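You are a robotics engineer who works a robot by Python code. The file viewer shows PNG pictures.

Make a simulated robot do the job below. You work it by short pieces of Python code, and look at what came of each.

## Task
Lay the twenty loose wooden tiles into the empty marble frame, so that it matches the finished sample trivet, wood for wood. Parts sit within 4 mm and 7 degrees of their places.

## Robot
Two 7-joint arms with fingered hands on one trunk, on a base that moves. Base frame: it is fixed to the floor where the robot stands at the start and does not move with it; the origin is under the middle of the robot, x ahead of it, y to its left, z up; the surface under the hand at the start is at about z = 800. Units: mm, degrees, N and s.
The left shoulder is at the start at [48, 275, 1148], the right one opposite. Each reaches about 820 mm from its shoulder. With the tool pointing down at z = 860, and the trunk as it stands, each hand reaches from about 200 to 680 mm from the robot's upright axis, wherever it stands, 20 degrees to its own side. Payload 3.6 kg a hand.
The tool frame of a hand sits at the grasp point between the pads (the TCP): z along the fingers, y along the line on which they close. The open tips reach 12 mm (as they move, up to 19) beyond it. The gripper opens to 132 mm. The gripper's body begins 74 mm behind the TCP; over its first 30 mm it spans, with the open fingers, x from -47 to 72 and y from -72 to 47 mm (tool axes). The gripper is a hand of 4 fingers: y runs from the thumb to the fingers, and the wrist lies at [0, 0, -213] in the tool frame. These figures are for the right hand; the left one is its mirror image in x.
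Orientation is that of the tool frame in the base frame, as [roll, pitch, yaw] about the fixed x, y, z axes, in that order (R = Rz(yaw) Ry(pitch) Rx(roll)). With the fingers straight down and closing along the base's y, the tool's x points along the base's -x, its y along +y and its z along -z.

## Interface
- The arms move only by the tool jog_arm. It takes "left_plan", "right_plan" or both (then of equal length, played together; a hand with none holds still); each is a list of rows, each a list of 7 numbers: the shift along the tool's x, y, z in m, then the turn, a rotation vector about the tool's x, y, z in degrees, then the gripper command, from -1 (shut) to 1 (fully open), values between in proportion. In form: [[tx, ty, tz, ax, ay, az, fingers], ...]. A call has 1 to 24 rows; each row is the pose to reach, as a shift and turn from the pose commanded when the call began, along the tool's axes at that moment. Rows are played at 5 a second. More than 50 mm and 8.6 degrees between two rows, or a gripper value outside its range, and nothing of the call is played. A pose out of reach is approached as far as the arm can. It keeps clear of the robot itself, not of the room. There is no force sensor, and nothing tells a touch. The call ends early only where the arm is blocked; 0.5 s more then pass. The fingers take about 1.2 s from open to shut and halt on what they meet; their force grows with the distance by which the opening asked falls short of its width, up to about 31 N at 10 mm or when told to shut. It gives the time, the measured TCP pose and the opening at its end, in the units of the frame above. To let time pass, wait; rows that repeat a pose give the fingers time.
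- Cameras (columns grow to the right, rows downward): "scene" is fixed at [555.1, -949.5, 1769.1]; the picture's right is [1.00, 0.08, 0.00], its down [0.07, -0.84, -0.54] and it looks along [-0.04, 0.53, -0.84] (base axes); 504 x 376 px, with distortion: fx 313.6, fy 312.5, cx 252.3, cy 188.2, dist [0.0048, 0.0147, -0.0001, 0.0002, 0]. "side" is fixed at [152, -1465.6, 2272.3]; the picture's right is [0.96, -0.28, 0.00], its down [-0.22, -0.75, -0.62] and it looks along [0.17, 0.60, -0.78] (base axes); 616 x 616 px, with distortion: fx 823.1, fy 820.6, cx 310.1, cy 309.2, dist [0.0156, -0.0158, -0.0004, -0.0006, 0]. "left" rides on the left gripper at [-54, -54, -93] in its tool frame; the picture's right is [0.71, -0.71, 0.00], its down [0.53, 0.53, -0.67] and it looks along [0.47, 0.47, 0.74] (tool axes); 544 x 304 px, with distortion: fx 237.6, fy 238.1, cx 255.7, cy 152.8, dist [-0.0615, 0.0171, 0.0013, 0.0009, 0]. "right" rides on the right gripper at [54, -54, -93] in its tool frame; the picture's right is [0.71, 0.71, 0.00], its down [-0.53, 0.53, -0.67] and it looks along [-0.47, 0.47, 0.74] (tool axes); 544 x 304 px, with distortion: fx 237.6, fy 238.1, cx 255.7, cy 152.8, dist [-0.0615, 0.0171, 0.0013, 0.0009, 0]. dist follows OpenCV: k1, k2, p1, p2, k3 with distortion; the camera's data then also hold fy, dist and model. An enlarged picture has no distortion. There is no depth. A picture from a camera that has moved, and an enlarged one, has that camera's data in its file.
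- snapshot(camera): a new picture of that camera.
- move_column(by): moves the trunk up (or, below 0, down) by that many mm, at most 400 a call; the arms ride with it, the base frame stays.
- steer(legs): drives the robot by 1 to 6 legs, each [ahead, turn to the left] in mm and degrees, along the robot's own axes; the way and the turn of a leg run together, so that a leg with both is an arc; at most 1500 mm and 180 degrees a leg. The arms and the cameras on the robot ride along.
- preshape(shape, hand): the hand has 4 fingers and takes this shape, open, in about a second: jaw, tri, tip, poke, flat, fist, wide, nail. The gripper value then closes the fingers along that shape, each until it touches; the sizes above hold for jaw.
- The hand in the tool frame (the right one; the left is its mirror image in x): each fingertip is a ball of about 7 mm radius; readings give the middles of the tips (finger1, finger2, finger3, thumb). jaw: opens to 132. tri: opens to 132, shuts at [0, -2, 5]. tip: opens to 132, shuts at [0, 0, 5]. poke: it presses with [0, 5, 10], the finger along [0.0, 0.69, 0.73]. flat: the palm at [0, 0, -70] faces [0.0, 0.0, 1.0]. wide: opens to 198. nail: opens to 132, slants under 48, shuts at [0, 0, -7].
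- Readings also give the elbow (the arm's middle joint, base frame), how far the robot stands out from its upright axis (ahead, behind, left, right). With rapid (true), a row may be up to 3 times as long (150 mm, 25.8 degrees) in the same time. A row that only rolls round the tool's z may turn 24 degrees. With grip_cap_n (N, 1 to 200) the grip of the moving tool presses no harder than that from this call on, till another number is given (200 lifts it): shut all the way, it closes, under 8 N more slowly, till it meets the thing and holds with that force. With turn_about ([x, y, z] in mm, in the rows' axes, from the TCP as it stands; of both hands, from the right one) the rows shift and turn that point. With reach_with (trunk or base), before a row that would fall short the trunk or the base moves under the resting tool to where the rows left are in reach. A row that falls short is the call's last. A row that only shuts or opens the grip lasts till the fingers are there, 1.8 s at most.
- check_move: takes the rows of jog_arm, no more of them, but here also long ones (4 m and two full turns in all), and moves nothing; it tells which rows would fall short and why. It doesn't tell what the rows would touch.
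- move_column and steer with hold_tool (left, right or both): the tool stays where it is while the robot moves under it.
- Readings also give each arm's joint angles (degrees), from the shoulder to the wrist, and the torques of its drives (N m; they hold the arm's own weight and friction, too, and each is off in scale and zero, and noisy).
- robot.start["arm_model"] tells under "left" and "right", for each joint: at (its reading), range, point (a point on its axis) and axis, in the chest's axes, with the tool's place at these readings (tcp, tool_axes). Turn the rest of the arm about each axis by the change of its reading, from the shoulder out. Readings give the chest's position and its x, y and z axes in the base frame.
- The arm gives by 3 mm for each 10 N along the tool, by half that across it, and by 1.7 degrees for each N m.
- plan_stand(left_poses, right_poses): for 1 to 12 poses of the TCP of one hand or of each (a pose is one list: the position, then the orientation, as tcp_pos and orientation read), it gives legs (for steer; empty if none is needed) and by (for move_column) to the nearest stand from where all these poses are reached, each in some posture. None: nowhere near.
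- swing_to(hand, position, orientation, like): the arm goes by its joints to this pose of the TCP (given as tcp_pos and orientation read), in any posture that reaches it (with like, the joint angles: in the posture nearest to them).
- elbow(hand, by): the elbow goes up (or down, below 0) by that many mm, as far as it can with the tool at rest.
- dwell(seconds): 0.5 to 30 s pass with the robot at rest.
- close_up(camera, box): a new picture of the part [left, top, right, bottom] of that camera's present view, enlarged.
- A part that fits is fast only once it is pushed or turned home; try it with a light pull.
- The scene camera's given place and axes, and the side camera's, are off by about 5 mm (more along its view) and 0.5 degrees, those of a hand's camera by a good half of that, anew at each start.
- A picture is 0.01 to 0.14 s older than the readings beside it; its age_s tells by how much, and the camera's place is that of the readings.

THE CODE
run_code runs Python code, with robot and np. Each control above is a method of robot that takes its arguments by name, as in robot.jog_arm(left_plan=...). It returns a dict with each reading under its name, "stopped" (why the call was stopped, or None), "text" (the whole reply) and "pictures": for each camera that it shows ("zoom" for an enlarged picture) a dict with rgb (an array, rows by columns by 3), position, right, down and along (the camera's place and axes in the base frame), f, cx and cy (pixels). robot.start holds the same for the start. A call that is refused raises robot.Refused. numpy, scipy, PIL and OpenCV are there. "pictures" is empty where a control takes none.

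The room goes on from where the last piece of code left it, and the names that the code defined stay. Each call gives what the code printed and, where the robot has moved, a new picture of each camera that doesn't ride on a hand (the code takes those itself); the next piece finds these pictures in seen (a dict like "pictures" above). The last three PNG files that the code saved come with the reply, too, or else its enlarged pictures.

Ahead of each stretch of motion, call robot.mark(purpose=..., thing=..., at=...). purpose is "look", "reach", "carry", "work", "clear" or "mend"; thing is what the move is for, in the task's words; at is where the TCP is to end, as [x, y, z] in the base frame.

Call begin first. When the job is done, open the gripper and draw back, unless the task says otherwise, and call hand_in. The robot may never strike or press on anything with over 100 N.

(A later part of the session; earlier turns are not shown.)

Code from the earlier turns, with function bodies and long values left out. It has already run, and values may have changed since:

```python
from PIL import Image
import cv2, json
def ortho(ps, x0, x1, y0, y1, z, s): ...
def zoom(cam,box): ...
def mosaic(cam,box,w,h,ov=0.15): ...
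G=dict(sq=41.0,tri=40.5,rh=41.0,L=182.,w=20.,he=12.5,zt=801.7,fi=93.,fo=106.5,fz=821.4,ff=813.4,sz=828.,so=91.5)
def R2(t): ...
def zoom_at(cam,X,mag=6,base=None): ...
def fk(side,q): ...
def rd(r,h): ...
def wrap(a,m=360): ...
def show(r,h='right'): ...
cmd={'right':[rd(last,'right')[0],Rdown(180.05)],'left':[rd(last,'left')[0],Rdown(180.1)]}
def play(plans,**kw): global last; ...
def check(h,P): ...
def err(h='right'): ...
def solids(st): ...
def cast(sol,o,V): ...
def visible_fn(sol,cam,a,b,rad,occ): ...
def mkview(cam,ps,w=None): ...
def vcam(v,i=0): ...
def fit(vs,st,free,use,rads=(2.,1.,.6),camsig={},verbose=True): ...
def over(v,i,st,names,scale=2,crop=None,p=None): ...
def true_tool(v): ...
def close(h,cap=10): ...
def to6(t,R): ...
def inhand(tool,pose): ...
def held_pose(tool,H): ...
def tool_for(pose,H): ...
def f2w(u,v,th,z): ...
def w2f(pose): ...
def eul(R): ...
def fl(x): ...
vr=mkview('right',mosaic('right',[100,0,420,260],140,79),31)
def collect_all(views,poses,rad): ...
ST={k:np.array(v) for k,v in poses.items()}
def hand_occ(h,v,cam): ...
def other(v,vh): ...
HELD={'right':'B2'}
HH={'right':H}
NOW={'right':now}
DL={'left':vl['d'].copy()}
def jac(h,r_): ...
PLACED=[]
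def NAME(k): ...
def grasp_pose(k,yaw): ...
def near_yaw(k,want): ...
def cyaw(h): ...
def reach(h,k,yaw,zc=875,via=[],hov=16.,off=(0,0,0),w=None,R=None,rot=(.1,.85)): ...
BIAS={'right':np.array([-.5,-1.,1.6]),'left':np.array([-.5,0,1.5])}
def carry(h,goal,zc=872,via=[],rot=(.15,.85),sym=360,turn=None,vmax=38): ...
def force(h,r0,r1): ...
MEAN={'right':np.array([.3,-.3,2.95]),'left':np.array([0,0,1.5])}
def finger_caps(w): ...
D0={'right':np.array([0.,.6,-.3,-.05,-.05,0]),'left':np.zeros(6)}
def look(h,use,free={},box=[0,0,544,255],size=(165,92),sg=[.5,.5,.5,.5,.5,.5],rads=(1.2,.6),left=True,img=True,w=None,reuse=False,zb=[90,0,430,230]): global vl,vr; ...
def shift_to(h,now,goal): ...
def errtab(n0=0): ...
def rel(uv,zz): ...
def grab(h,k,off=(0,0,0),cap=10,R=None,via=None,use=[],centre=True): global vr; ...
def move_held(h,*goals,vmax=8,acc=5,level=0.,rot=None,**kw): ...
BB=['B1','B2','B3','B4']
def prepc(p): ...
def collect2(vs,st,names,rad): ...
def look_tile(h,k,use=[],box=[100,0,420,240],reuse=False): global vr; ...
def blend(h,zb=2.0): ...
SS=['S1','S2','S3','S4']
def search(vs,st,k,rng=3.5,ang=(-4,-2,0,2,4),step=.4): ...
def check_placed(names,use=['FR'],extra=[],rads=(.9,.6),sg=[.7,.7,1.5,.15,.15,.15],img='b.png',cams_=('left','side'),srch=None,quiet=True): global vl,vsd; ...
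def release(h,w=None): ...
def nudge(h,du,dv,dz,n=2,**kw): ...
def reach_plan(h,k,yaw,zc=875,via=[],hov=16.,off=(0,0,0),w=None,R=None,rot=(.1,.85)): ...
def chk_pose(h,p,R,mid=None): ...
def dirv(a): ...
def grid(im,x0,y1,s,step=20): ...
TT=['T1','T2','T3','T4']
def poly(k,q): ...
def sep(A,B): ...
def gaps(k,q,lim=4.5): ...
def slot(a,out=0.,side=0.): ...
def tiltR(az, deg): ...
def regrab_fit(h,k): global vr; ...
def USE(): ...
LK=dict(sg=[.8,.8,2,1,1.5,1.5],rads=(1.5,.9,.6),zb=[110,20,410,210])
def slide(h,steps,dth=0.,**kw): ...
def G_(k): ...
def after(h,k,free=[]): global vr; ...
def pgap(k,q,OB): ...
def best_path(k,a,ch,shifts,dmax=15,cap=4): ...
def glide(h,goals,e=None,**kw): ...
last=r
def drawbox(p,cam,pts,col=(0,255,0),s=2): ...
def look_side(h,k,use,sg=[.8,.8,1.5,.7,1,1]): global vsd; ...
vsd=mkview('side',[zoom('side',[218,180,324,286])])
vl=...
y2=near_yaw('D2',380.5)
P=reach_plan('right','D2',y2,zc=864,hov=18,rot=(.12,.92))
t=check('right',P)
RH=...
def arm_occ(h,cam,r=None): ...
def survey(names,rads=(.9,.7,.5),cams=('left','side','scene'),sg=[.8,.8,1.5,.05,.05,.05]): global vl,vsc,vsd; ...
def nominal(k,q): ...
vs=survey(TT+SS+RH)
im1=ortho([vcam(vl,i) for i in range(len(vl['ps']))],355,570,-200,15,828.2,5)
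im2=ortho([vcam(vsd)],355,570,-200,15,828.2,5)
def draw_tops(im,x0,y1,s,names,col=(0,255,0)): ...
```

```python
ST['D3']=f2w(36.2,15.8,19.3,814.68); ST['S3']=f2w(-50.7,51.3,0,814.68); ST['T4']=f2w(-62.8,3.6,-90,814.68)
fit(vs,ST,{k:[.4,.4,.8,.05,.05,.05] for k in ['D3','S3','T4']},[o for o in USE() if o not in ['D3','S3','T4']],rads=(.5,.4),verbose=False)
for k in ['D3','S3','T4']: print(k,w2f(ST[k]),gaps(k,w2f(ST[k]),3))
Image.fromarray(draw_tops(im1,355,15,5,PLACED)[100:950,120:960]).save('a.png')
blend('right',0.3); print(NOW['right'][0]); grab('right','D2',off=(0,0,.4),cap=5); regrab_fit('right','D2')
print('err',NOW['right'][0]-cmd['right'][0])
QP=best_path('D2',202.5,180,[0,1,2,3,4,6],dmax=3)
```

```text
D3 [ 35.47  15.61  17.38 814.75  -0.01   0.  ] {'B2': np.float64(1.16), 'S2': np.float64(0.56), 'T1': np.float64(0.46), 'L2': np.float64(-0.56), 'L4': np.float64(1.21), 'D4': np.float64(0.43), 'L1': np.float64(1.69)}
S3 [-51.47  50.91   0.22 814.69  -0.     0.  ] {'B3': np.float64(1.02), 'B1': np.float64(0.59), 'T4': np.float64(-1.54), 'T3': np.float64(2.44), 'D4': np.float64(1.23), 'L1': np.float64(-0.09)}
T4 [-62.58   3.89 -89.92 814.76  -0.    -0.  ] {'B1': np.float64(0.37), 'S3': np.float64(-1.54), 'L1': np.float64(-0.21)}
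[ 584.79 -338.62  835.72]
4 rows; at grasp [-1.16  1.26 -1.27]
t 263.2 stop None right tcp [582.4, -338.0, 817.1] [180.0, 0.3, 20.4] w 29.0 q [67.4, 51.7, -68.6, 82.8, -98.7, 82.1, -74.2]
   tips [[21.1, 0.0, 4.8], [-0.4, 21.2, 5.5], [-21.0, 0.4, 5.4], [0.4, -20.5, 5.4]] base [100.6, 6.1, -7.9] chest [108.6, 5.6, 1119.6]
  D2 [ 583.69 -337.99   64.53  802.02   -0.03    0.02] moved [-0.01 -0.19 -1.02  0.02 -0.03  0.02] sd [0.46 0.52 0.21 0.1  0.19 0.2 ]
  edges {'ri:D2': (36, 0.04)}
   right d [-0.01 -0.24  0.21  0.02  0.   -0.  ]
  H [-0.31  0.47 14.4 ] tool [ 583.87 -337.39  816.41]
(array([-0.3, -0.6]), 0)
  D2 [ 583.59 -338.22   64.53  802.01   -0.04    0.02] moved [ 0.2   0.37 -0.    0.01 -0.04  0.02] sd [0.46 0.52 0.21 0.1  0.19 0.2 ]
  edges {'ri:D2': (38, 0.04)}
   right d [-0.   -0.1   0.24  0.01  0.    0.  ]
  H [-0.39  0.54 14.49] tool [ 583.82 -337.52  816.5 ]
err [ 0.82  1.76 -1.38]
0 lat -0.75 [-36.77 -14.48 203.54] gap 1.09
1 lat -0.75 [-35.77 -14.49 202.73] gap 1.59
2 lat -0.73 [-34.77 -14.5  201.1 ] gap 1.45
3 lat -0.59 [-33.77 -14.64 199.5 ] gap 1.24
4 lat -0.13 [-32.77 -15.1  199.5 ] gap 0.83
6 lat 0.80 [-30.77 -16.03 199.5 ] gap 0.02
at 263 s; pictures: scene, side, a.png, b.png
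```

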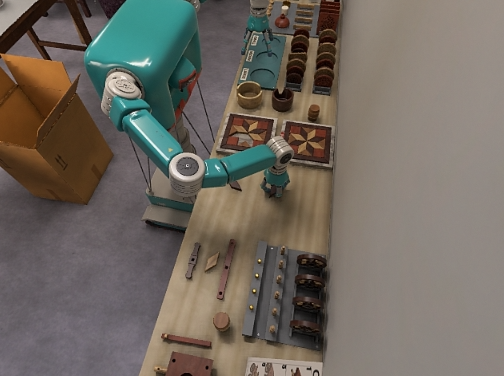

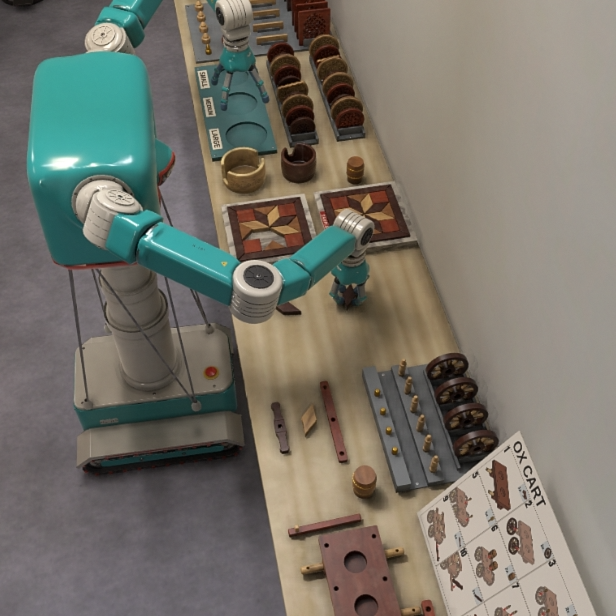

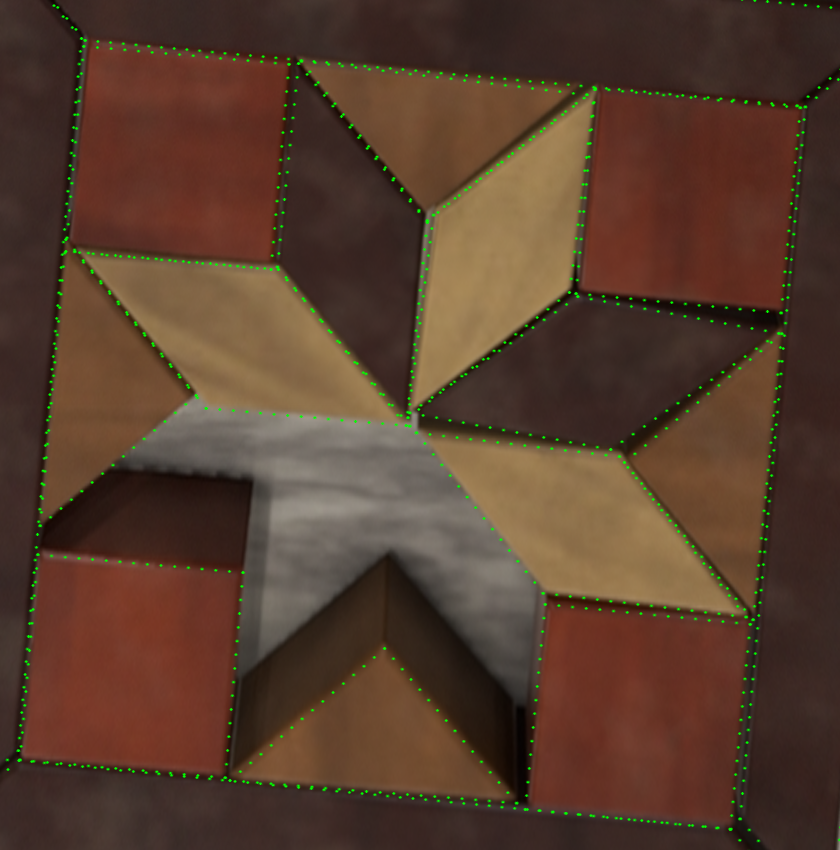

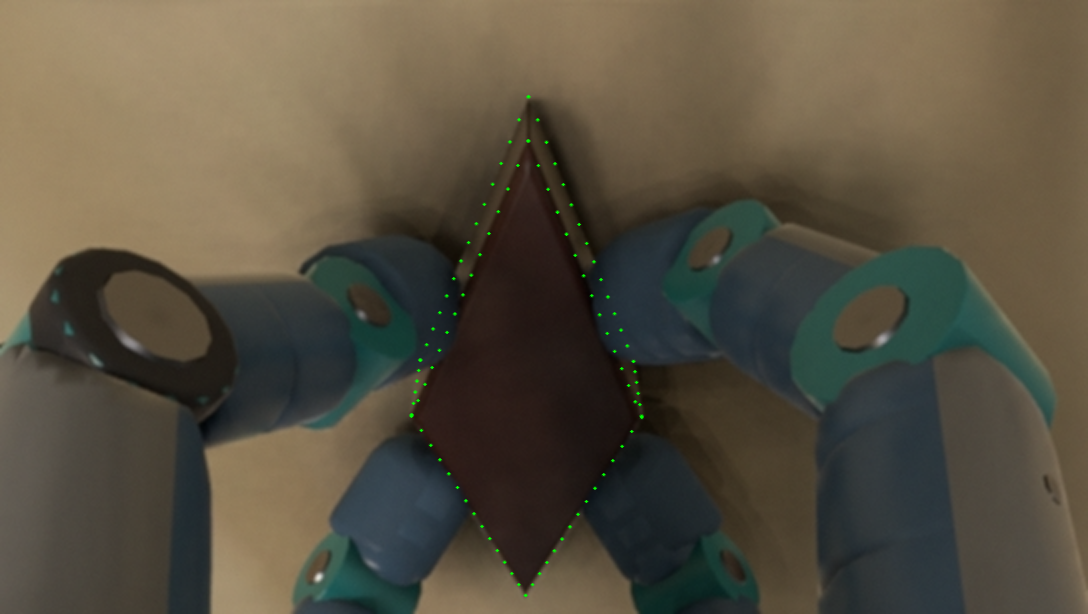

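```python
BIAS['right']=np.array([1.0,0,-.5]); MEAN['right']=np.array([1.1,0.2,-.3])
r=carry('right',(-35.8,-14.5,202.6,831.2),zc=862,sym=180,rot=(.2,.9))
look('right',USE(),**LK); G_('D2')
```

```text
16 rows, yaw 333.3496258078056
t 266.7 stop None right tcp [423.6, -101.2, 846.1] [179.8, 0.3, -26.8] w 29.0 q [71.1, 31.5, -70.6, 116.4, -104.8, 94.1, 25.6]
   tips [[21.1, 0.0, 4.8], [-0.4, 21.2, 5.5], [-19.5, 0.0, 4.9], [0.4, -20.5, 5.4]] base [100.6, 6.1, -7.9] chest [108.5, 5.6, 1119.6]
  D2 [ 423.66 -102.27   17.29  832.73    0.04    0.18] moved [0.48 0.11 0.2  0.67 0.26 0.22] sd [0.13 0.16 0.19 0.11 0.59 0.32]
  edges {'ri:D2': (33, 0.05), 'ri:FR': (64, 0.03), 'ri:B3': (30, 0.03), 'ri:B1': (31, 0.03), 'ri:B4': (24, 0.01), 'ri:S1': (7, 0.12), 'ri:S4': (25, 0.22), 'ri:S3': (17, 0.15), 'ri:T4': (6, 0.19), 'ri:T3': (11, 0.21), 'ri:T2': (36, 0.13), 'ri:L2': (11, 0.1), 'ri:D3': (12, 0.15), 'ri:L4': (22, 0.05), 'ri:D4': (38, 0.14), 'ri:L1': (25, 0.03), 'le:D2': (41, 0.08), 'le:FR': (230, 0.06), 'le:B2': (63, 0.04), 'le:B3': (73, 0.02), 'le:B1': (57, 0.03), 'le:B4': (46, 0.12), 'le:S1': (6, 0.02), 'le:S4': (45, 0.16), 'le:S2': (31, 0.1), 'le:S3': (28, 0.11), 'le:T1': (26, 0.19), 'le:T4': (41, 0.19), 'le:T3': (30, 0.06), 'le:T2': (40, 0.09), 'le:L2': (32, 0.07), 'le:D3': (36, 0.12), 'le:L4': (33, 0.04), 'le:D4': (33, 0.2), 'le:L1': (55, 0.05)}
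   right d [-0.37 -0.09  0.32 -0.01  0.02  0.07]
  tool [ 423.85 -102.02  846.55] [179.73   0.11 -26.97] err [0.05 0.81 0.36] [-0.23 -0.03 -0.32]
  HELD D2 in frame [-36.36 -13.69  22.5  832.73   0.04   0.18] H [-0.03  0.24 13.82]
  gaps {'B1': 1.24, 'S1': 2.37, 'T4': 2.93, 'L2': 2.57, 'D3': 3.63, 'L4': 2.06, 'D4': 1.0, 'L1': 0.78}
at 267 s; pictures: scene, side, a.png
```

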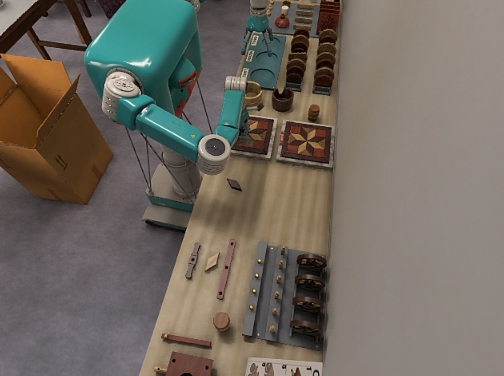

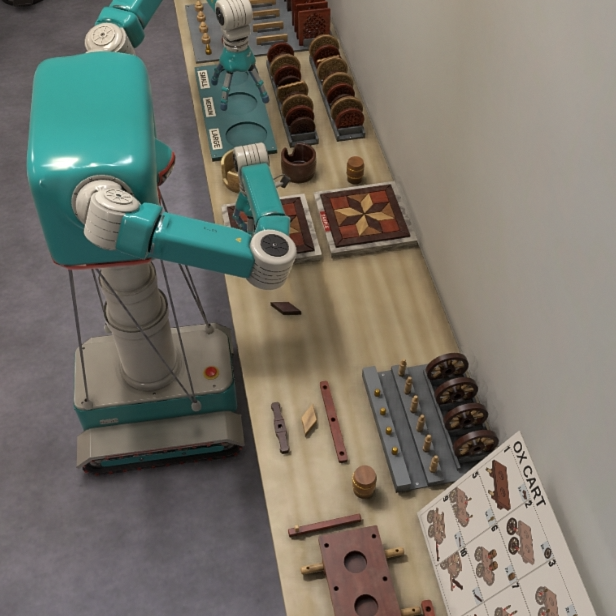

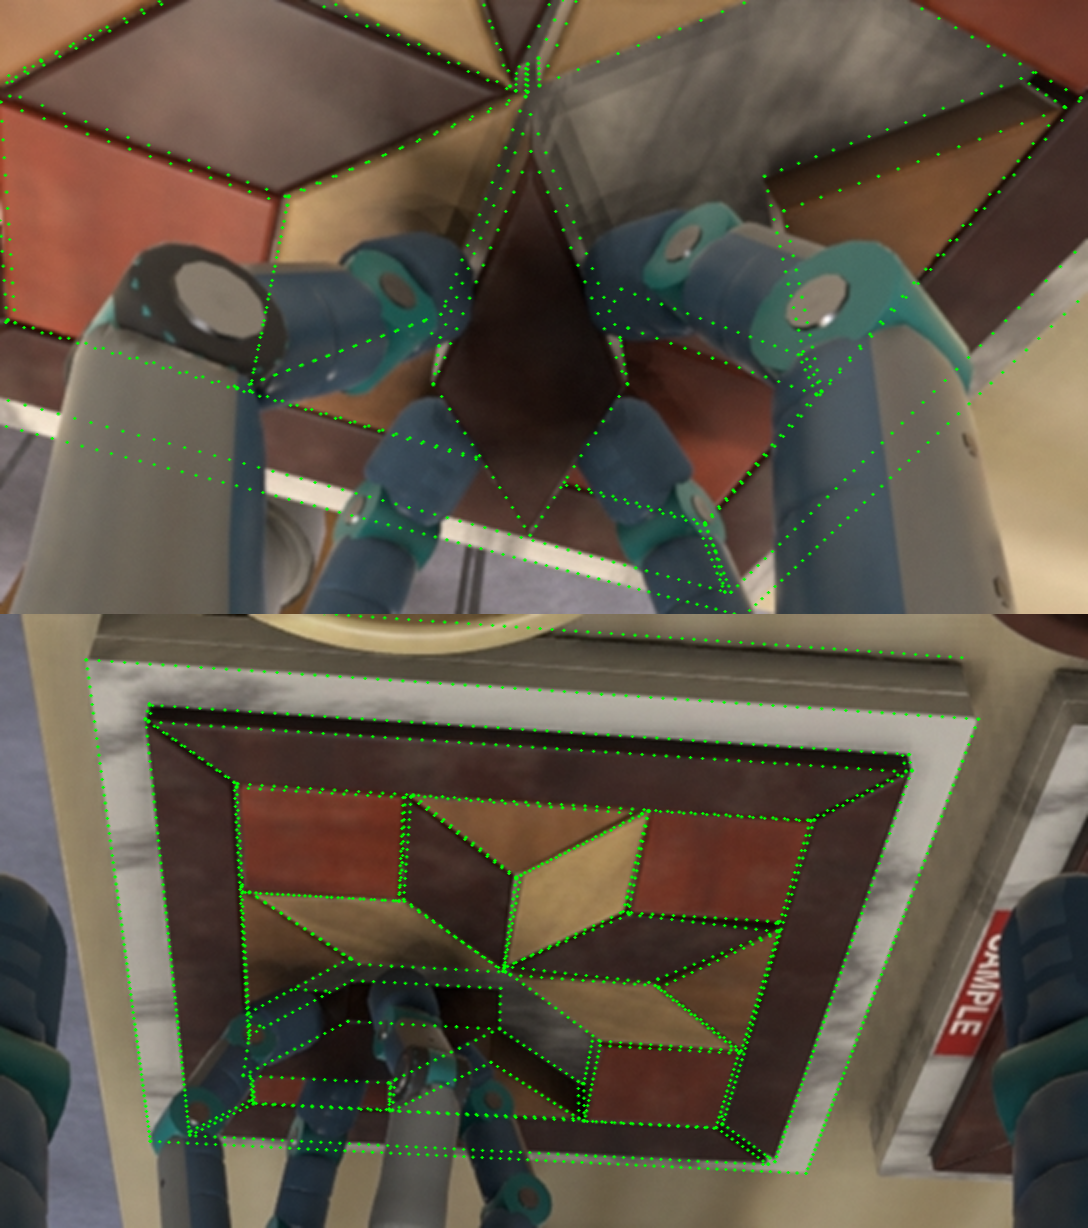

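```python
e=np.array([.55,.45,-.3]); r0=last
path=[(-36.1,-14.4,202.5,830.8),(-36.0,-14.5,202.5,828.8),(-36.1,-14.4,202.5,827.2),(-36.4,-14.2,202.5,826.5),(-36.7,-13.9,202.5,826.3)]
glide('right',path,e=e,grip_cap_n=4)
print(force('right',r0,last))
look('right',USE(),**LK); G_('D2')
```

```text
5 rows; w 29.0 tips [[21.1, 0.0, 4.8], [-0.4, 21.2, 5.5], [-21.6, 0.7, 4.9], [0.4, -20.5, 5.4]]
[-0.84 -0.12 -2.13]
  D2 [ 424.66 -102.6    17.3   825.56    0.75    0.53] moved [-0.12  0.15 -0.02 -0.2   0.76  0.39] sd [0.13 0.16 0.19 0.12 0.6  0.33]
  edges {'ri:D2': (36, 0.05), 'ri:FR': (61, 0.03), 'ri:B3': (30, 0.02), 'ri:B1': (31, 0.06), 'ri:B4': (24, 0.02), 'ri:S1': (20, 0.12), 'ri:S4': (28, 0.24), 'ri:S3': (16, 0.12), 'ri:T4': (14, 0.16), 'ri:T3': (13, 0.21), 'ri:T2': (34, 0.11), 'ri:L2': (11, 0.06), 'ri:D3': (12, 0.13), 'ri:L4': (30, 0.03), 'ri:D4': (35, 0.14), 'ri:L1': (16, 0.1), 'le:D2': (31, 0.09), 'le:FR': (233, 0.06), 'le:B2': (63, 0.04), 'le:B3': (73, 0.02), 'le:B1': (54, 0.03), 'le:B4': (43, 0.12), 'le:S1': (9, 0.07), 'le:S4': (45, 0.16), 'le:S2': (31, 0.1), 'le:S3': (28, 0.1), 'le:T1': (26, 0.17), 'le:T4': (34, 0.16), 'le:T3': (30, 0.05), 'le:T2': (34, 0.1), 'le:L2': (32, 0.07), 'le:D3': (36, 0.13), 'le:L4': (33, 0.05), 'le:D4': (33, 0.19), 'le:L1': (50, 0.04)}
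   right d [-0.31  0.47  1.18  0.01 -0.05  0.1 ]
  tool [ 424.98 -102.49  839.58] [179.71   0.06 -26.94] err [ 2.03  0.16 -0.84] [-0.28 -0.06 -0.29]
  HELD D2 in frame [-35.33 -13.93  22.51 825.56   0.75   0.53] H [-0.22  0.17 14.01]
  gaps {'B1': 2.27, 'S1': 2.13, 'T4': 3.83, 'L2': 2.8, 'D3': 3.77, 'L4': 1.17, 'D4': 1.2, 'L1': 1.02}
at 269 s; pictures: scene, side, a.png
```

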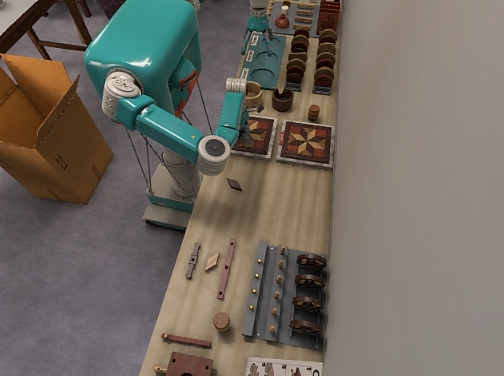

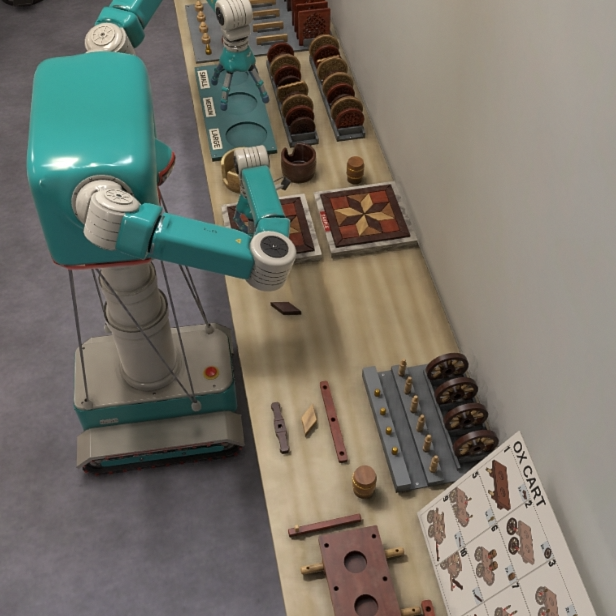

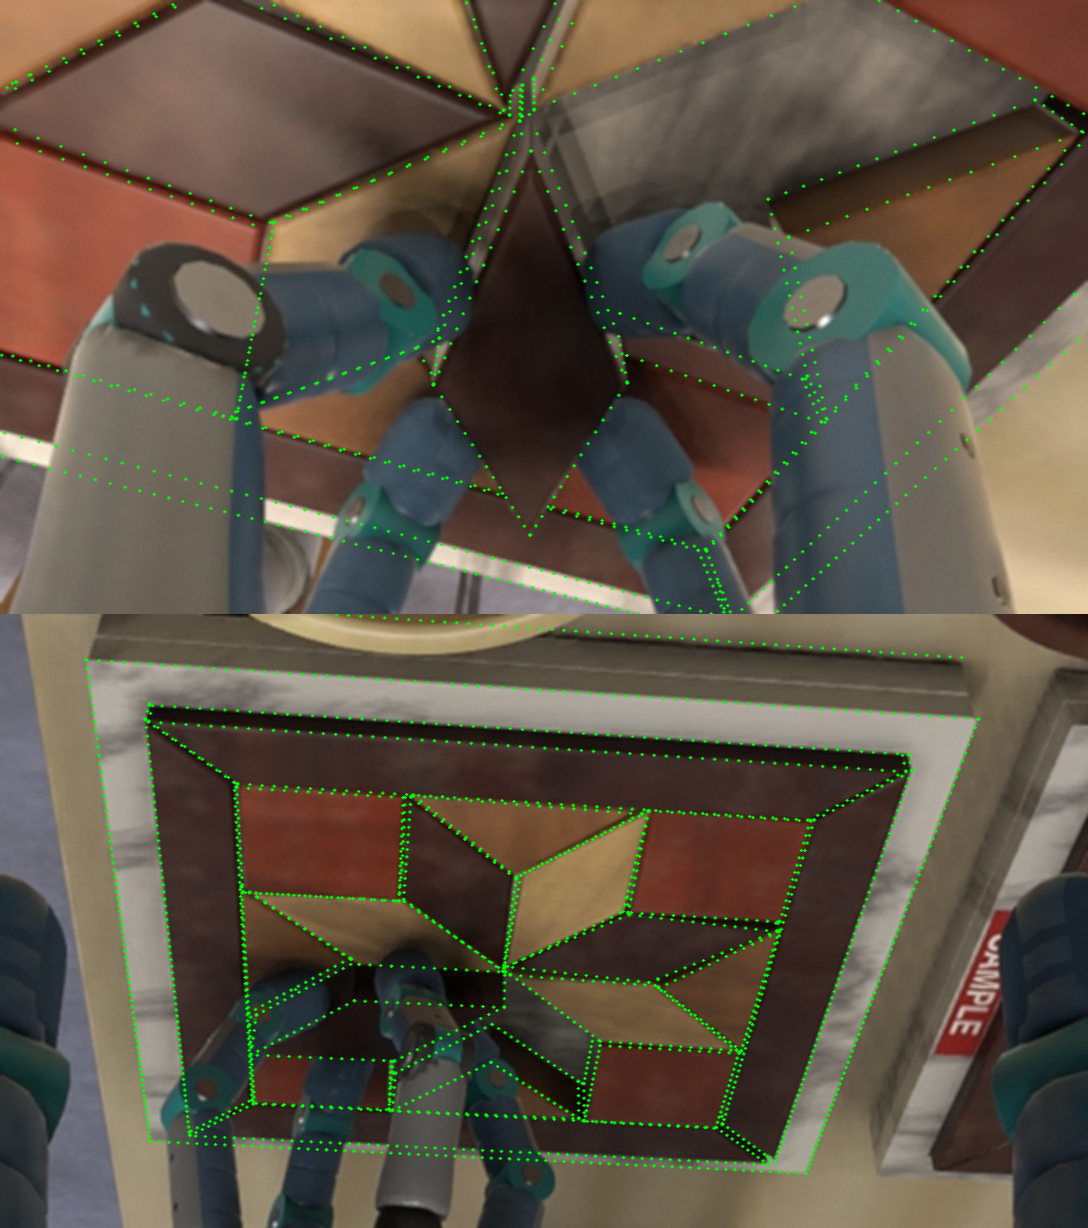

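```python
r0=last
nudge('right',-1.7,0.1,0.3,n=2)
print(force('right',r0,last))
look('right',USE(),**{**LK,'img':False}); G_('D2')
q=w2f(ST['D2'])
if q[3]<827 and q[0]<-36:
    release('right',34)
    after('right','D2',[])
    Image.fromarray(cv2.resize(zoom('left',[190,155,320,238])['rgb'],None,fx=2,fy=2,interpolation=cv2.INTER_CUBIC)).save('b.png')
```

```text
[-0.67  0.34  0.3 ]
  D2 [ 422.77 -101.62   17.55  825.62    0.94    0.55] moved [0.06 0.12 0.24 0.36 0.18 0.04] sd [0.12 0.11 0.16 0.1  0.52 0.32]
  edges {'ri:D2': (48, 0.04), 'ri:FR': (61, 0.03), 'ri:B3': (30, 0.01), 'ri:B1': (32, 0.05), 'ri:B4': (23, 0.01), 'ri:S1': (15, 0.15), 'ri:S4': (25, 0.22), 'ri:S3': (16, 0.13), 'ri:T4': (11, 0.16), 'ri:T3': (11, 0.24), 'ri:T2': (35, 0.11), 'ri:L2': (11, 0.09), 'ri:D3': (11, 0.09), 'ri:L4': (27, 0.04), 'ri:D4': (36, 0.16), 'ri:L1': (26, 0.12), 'le:D2': (30, 0.08), 'le:FR': (228, 0.06), 'le:B2': (63, 0.03), 'le:B3': (73, 0.03), 'le:B1': (51, 0.03), 'le:B4': (43, 0.12), 'le:S1': (5, 0.07), 'le:S4': (45, 0.17), 'le:S2': (31, 0.1), 'le:S3': (28, 0.1), 'le:T1': (26, 0.17), 'le:T4': (33, 0.16), 'le:T3': (30, 0.06), 'le:T2': (39, 0.1), 'le:L2': (32, 0.08), 'le:D3': (36, 0.13), 'le:L4': (33, 0.06), 'le:D4': (33, 0.19), 'le:L1': (50, 0.05)}
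   right d [ 0.47  0.74 -0.23  0.01 -0.09  0.07]
  tool [ 423.06 -101.59  839.28] [179.71   0.04 -26.96] err [ 1.79  0.81 -1.44] [-0.28 -0.08 -0.3 ]
  HELD D2 in frame [-37.31 -13.12  22.76 825.62   0.94   0.55] H [-0.23  0.09 13.65]
  gaps {'B1': 0.36, 'S1': 2.95, 'T4': 1.89, 'L2': 1.84, 'D3': 3.0, 'L4': 3.29, 'D4': 1.22, 'L1': 0.21}
t 270.5 w 33.5 [[23.2, 0.1, 4.9], [-0.6, 23.7, 4.8], [-21.4, 0.6, 5.2], [0.9, -22.2, 5.4]]
(array([-1.8,  2.4]), -4)
  PLACED D2 [-39.37 -10.72  18.68 814.68   0.01   0.01]
  gaps {'B1': -2.64, 'T4': -3.54, 'L2': 2.72, 'D3': 3.21, 'L4': 3.8, 'D4': 2.09, 'L1': -2.34}
at 271 s; pictures: scene, side, c.png, b.png
```

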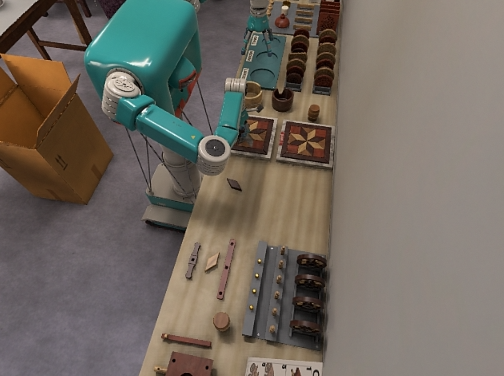

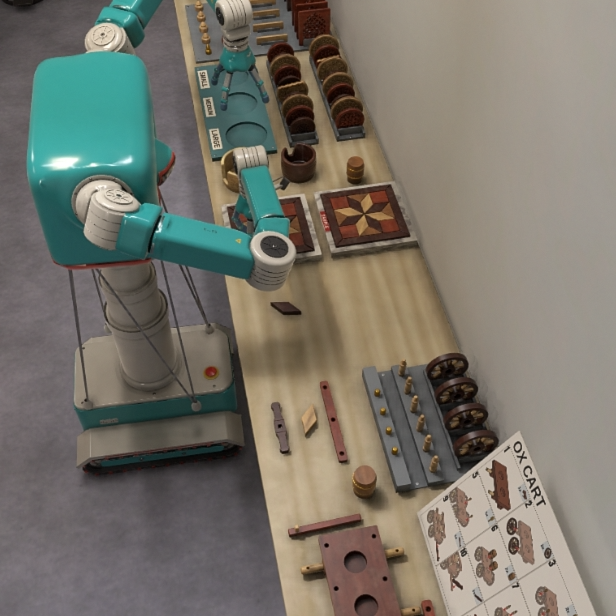

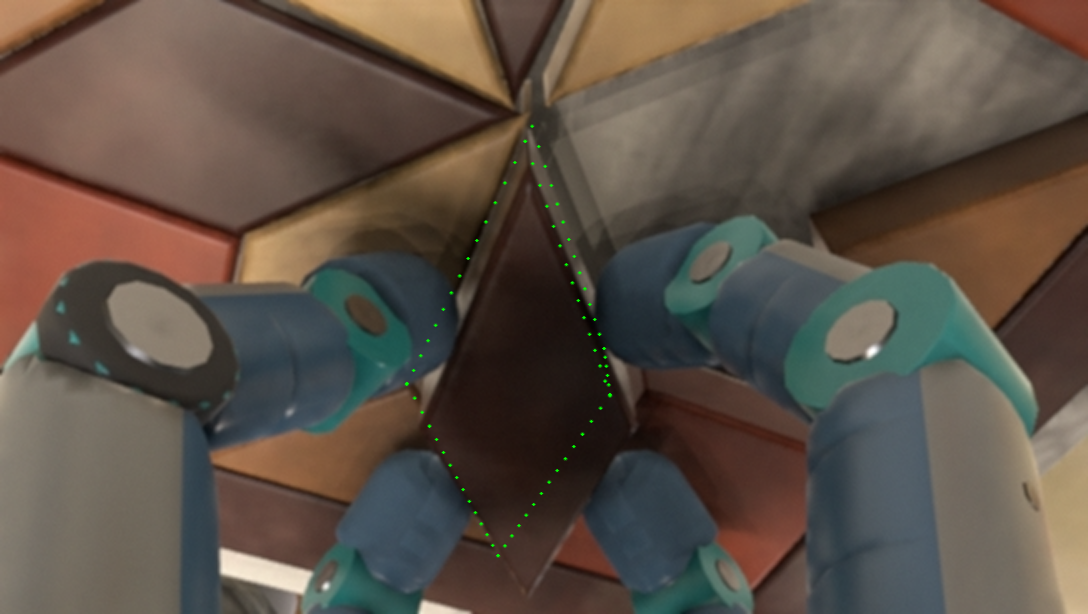

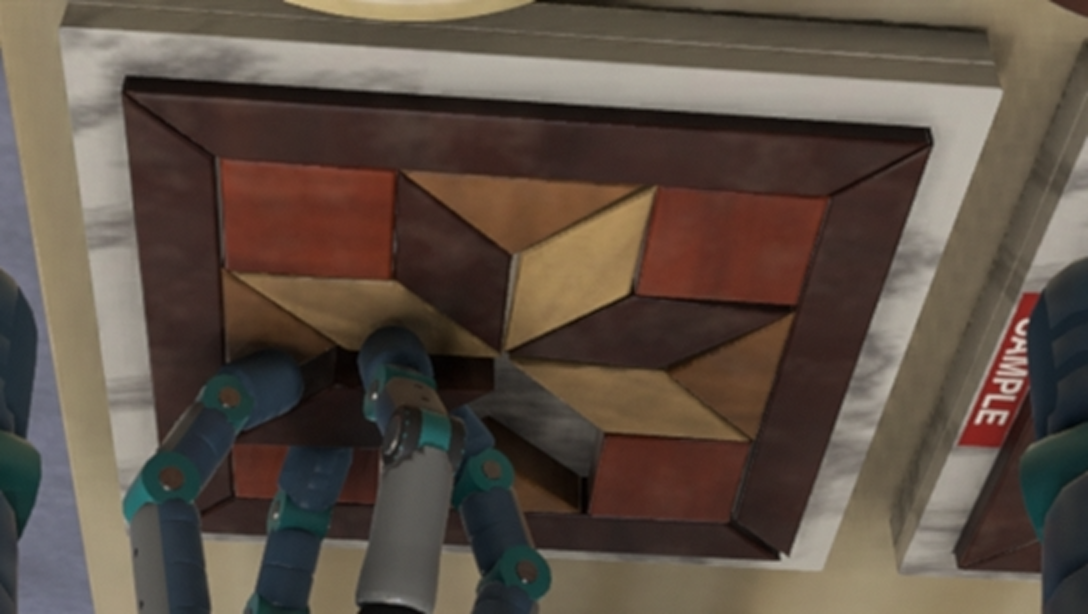

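```python
PLACED.remove('D2'); HELD['right']='D2'; Hkeep=HH['right']
look('right',USE(),sg=[1.5,1.5,3,3,4,4],rads=(2.2,1.5,.9,.6),zb=[110,20,410,210]); G_('D2')
print(last['right_fingertips'],force('right',r0,last))
Image.fromarray(cv2.resize(zoom_at('scene',[423,-101,835],6)['rgb'],None,fx=2,fy=2,interpolation=cv2.INTER_CUBIC)).save('c.png')
```

```text
D2 [ 422.77 -101.37   17.63  825.32    1.03    0.91] moved [ 0.3   0.01  0.04 -0.14  0.05  0.37] sd [0.13 0.16 0.18 0.11 0.62 0.34]
  edges {'ri:D2': (47, 0.04), 'ri:FR': (60, 0.02), 'ri:B3': (30, 0.02), 'ri:B1': (33, 0.05), 'ri:B4': (23, 0.01), 'ri:S1': (16, 0.11), 'ri:S4': (25, 0.2), 'ri:S3': (15, 0.13), 'ri:T4': (14, 0.19), 'ri:T3': (11, 0.24), 'ri:T2': (34, 0.12), 'ri:L2': (11, 0.1), 'ri:D3': (11, 0.1), 'ri:L4': (26, 0.03), 'ri:D4': (35, 0.1), 'ri:L1': (29, 0.3), 'le:D2': (33, 0.05), 'le:FR': (226, 0.07), 'le:B2': (63, 0.04), 'le:B3': (73, 0.02), 'le:B1': (49, 0.04), 'le:B4': (44, 0.11), 'le:S1': (5, 0.01), 'le:S4': (45, 0.16), 'le:S2': (31, 0.09), 'le:S3': (28, 0.11), 'le:T1': (26, 0.19), 'le:T4': (33, 0.16), 'le:T3': (30, 0.05), 'le:T2': (36, 0.09), 'le:L2': (32, 0.06), 'le:D3': (36, 0.14), 'le:L4': (33, 0.04), 'le:D4': (34, 0.17), 'le:L1': (50, 0.04)}
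   right d [ 0.49  0.7  -0.2   0.01 -0.1   0.07]
  tool [ 422.78 -101.37  839.11] [179.75   0.06 -26.93] err [ 1.52  1.03 -1.61] [-0.24 -0.07 -0.28]
  HELD D2 in frame [-37.33 -12.88  22.84 825.32   1.03   0.91] H [ 0.01 -0.05 13.79]
  gaps {'B1': 0.36, 'S1': 3.14, 'T4': 1.69, 'L2': 1.67, 'D3': 2.71, 'L4': 3.53, 'D4': 1.04, 'L1': -0.09}
[[23.2, 0.1, 4.9], [-0.6, 23.7, 4.8], [-21.4, 0.6, 5.2], [0.9, -22.2, 5.4]] [ 0.    0.6  -2.25]
at 271 s; pictures: a.png, c.png
```

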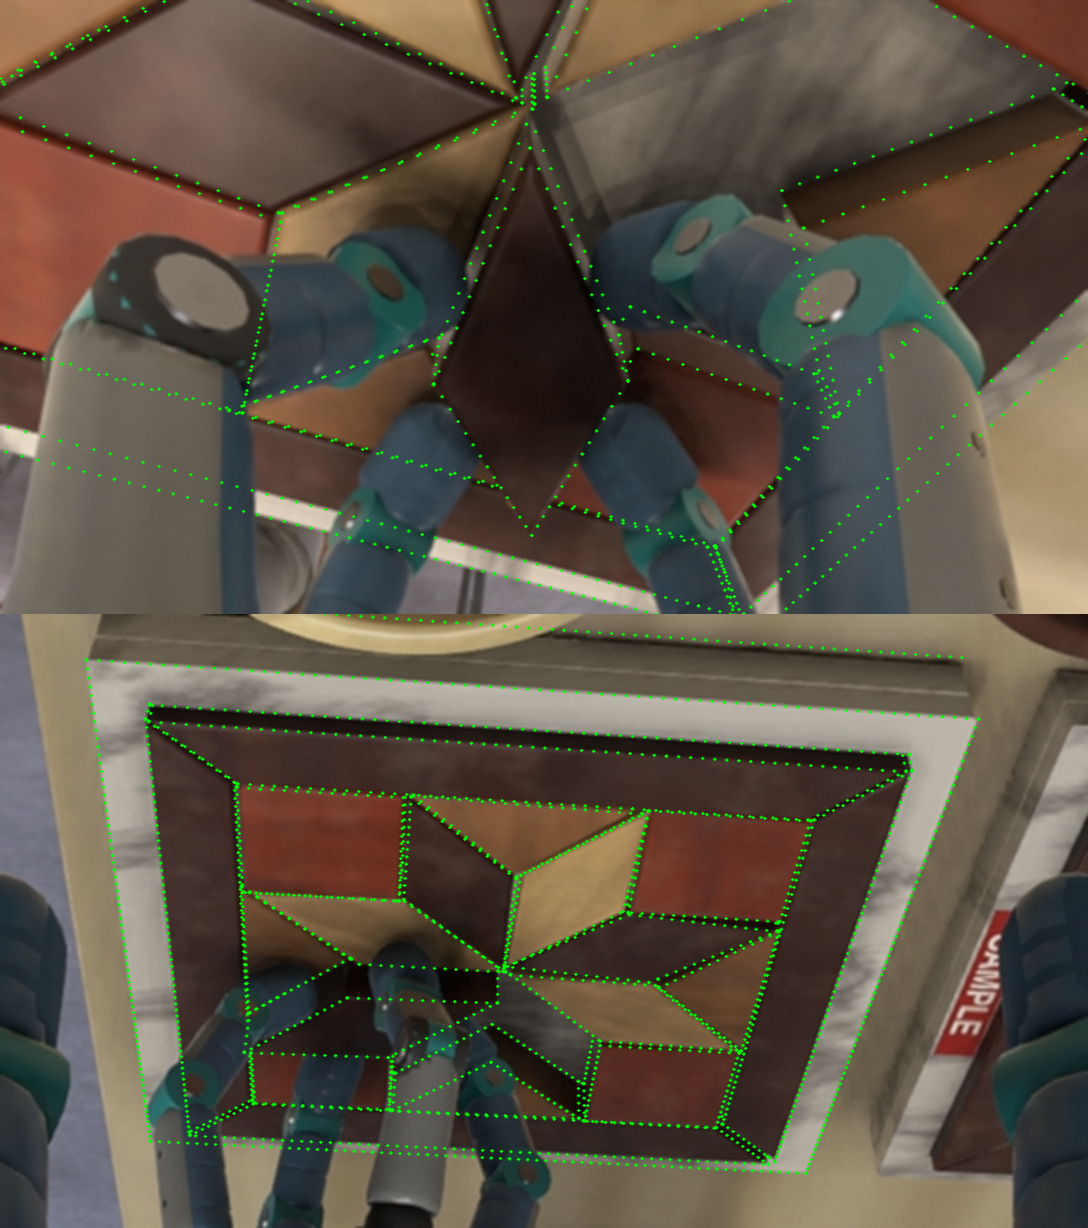

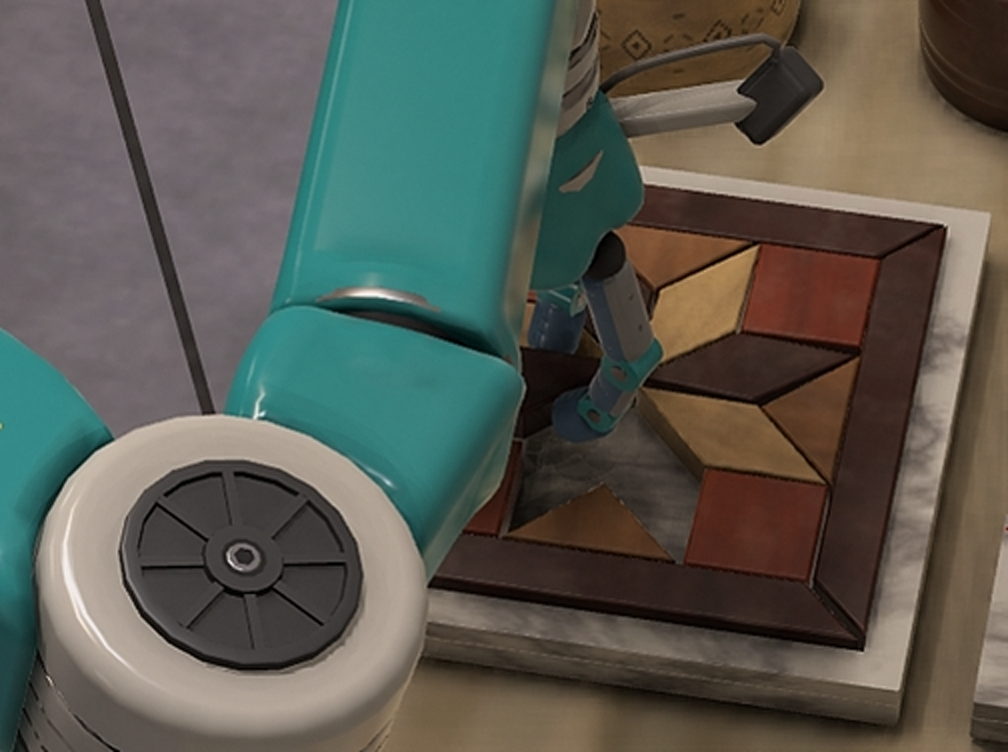

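```python
cmd['right'][0]=cmd['right'][0].copy()
p,R=cmd['right']; k='D2'
r=play({'right':[(p+[0,0,.9],R,39)]}); print(r['t'],r['right_gripper_width'],r['right_fingertips'])
q=ST[k].copy(); q[3:]=[G['ff']+.15,0,0]; ST[k]=q; HELD['right']=None; PLACED.append(k)
after('right','D2',[])
Image.fromarray(cv2.resize(zoom('left',[190,155,320,238])['rgb'],None,fx=2,fy=2,interpolation=cv2.INTER_CUBIC)).save('b.png')
```

```text
271.4 39.1 [[25.8, -0.6, 5.1], [-0.9, 26.6, 4.8], [-25.8, -0.1, 5.7], [-0.8, -25.8, 5.3]]
(array([ 1.2, -0.3]), 0)
  PLACED D2 [-36.03 -13.02  22.29 814.68  -0.01   0.02]
  gaps {'B1': 1.52, 'S1': 3.02, 'T4': 2.56, 'L2': 2.03, 'D3': 3.06, 'L4': 2.16, 'D4': 0.43, 'L1': 0.09}
at 271 s; pictures: scene, side, c.png, b.png
```

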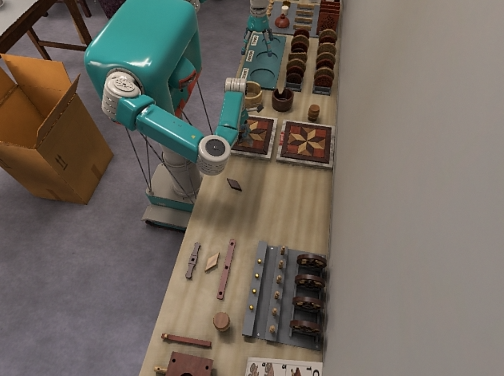

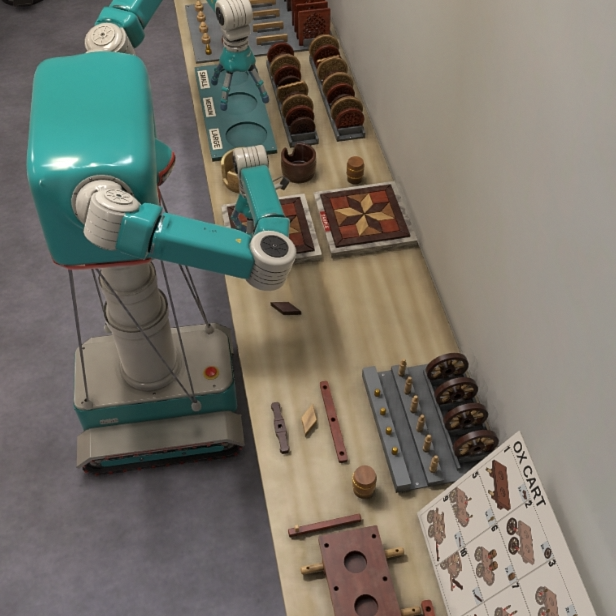

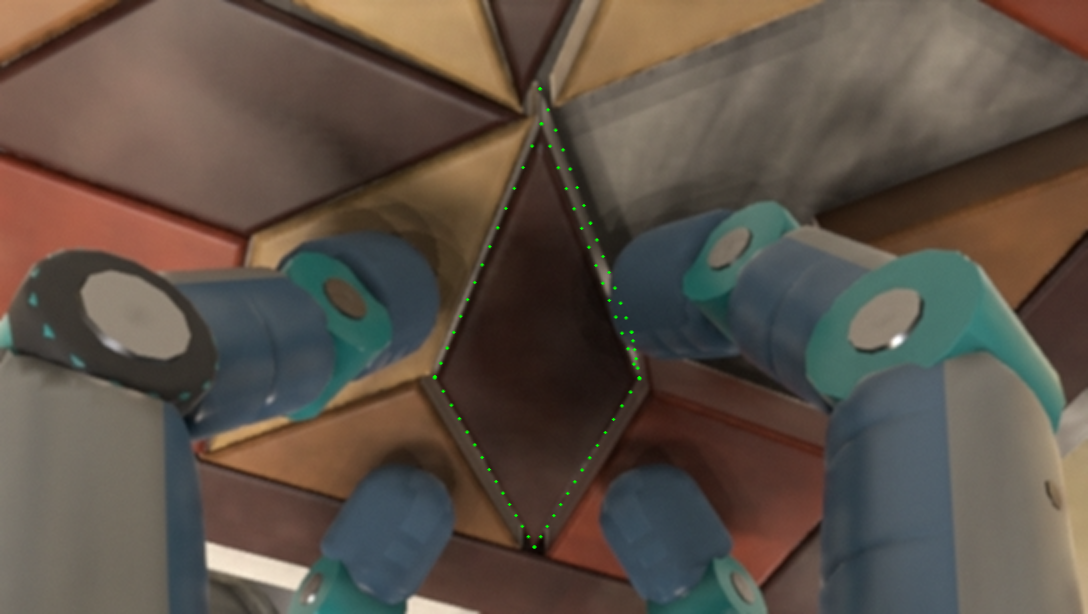

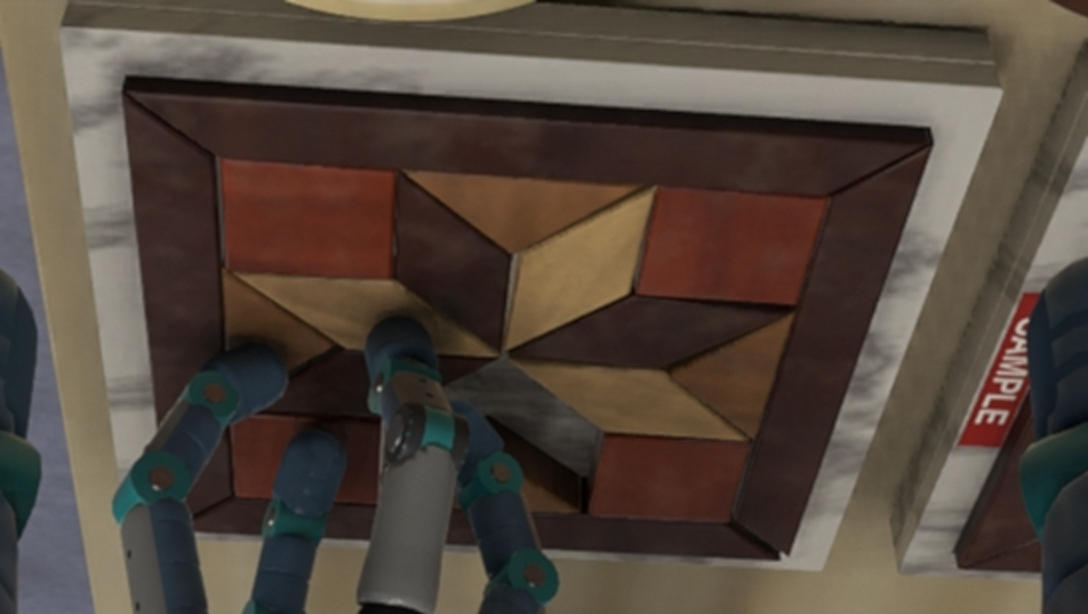

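```python
h='right'; p,R=cmd[h]; t,Rn=NOW[h]; print('tool',t,'err',t-p)
az=np.degrees(np.arctan2(*(Rn@[-1,0,0])[[1,0]])); tip=t+Rn@[-26,0,5]; print(az,w2f(np.r_[tip[:2],0,tip[2],0,0]))
dv=np.r_[R2(ST['FR'][2])@[-.2,-3.3],0]; dz=841.5-t[2]
robot.mark(purpose='mend',thing=NAME('T4')+', drawn back along its strip to its place',at=fl(t+dv+[0,0,dz]))
P=[(p+[0,0,dz+1.5],tiltR(az,2.5)@R,39),(p+[0,0,dz+2.2],tiltR(az,6)@R,39),(p+[0,0,dz+.8],tiltR(az,6)@R,39),(p+[0,0,dz],tiltR(az,6)@R,39),(p+[0,0,dz]+dv*.5,tiltR(az,6)@R,39),(p+[0,0,dz]+dv,tiltR(az,6)@R,39)]
r0=last; r=play({h:P}); show(r); print(force(h,r0,last))
def relook(h,free,rads=(1.5,.9,.6),srch=[],sg=[.8,.8,1.2,.05,.05,.05],zb=[110,20,410,210]):
    global vr,vl
    vr=mkview(h,mosaic(h,[0,0,544,255],165,92),last[h+'_gripper_width']); vr['d']=D0[h].copy()
    oth=[o for o in USE() if o not in free]
    for rad in (2.5,1.2,.7): fit([vr],ST,{},oth,rads=(rad,),verbose=False)
    vl=mkview('left',mosaic('left',[188,152,322,240],90,50),132); vl['d']=DL['left'].copy(); other(vl,vr); fit([vl],ST,{},['FR'],rads=(2,.8),verbose=False)
    for k in srch: print(k,search([vr,vl],ST,k,rng=2.4,ang=(-2,-1,0,1,2),step=.3))
    if free: fit([vr,vl],ST,{o:sg for o in free},oth,rads=rads,verbose=False)
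    NOW[h]=true_tool(vr); print('  tool',NOW[h][0],eul(NOW[h][1]),'err',NOW[h][0]-cmd[h][0])
    for o in free: print('  ',o,w2f(ST[o])); G_(o)
    Image.fromarray(np.vstack([over(vr,0,ST,free,p=zoom(h,zb)),over(vl,0,ST,free,p=zoom('left',[185,152,325,240]))])).save('a.png')
ST['T4']=f2w(-62.7,1.5,-90,814.68)
relook(h,['T4'],rads=(.9,.6),srch=['T4'])
```

```text
tool [ 422.88 -100.37  839.66] err [ 1.61  2.02 -1.96]
153.10488107092635 [-61.49  -2.29   5.21 834.69   0.     0.  ]
t 273.0 stop None right tcp [422.6, -104.5, 842.0] [179.7, -5.7, -26.9] w 39.6 q [72.0, 30.7, -73.4, 119.4, -110.4, 95.5, 29.9]
   tips [[25.8, -0.6, 5.1], [-0.3, 25.5, 4.4], [-24.4, 0.2, 5.1], [0.0, -26.1, 4.9]] base [100.6, 6.1, -7.9] chest [108.4, 5.8, 1119.6]
[ 0.34 -1.01  0.49]
T4 (array([0.9, 2.1]), 1)
  tool [ 422.47 -104.5   841.86] [179.67  -5.78 -26.91] err [ 1.7   1.17 -1.59]
   T4 [-61.91   3.47 -89.89 814.68  -0.    -0.  ]
  gaps {'B1': 1.05, 'S3': -1.71, 'L1': -0.38, 'D2': 1.79}
at 273 s; pictures: scene, side, a.png
```

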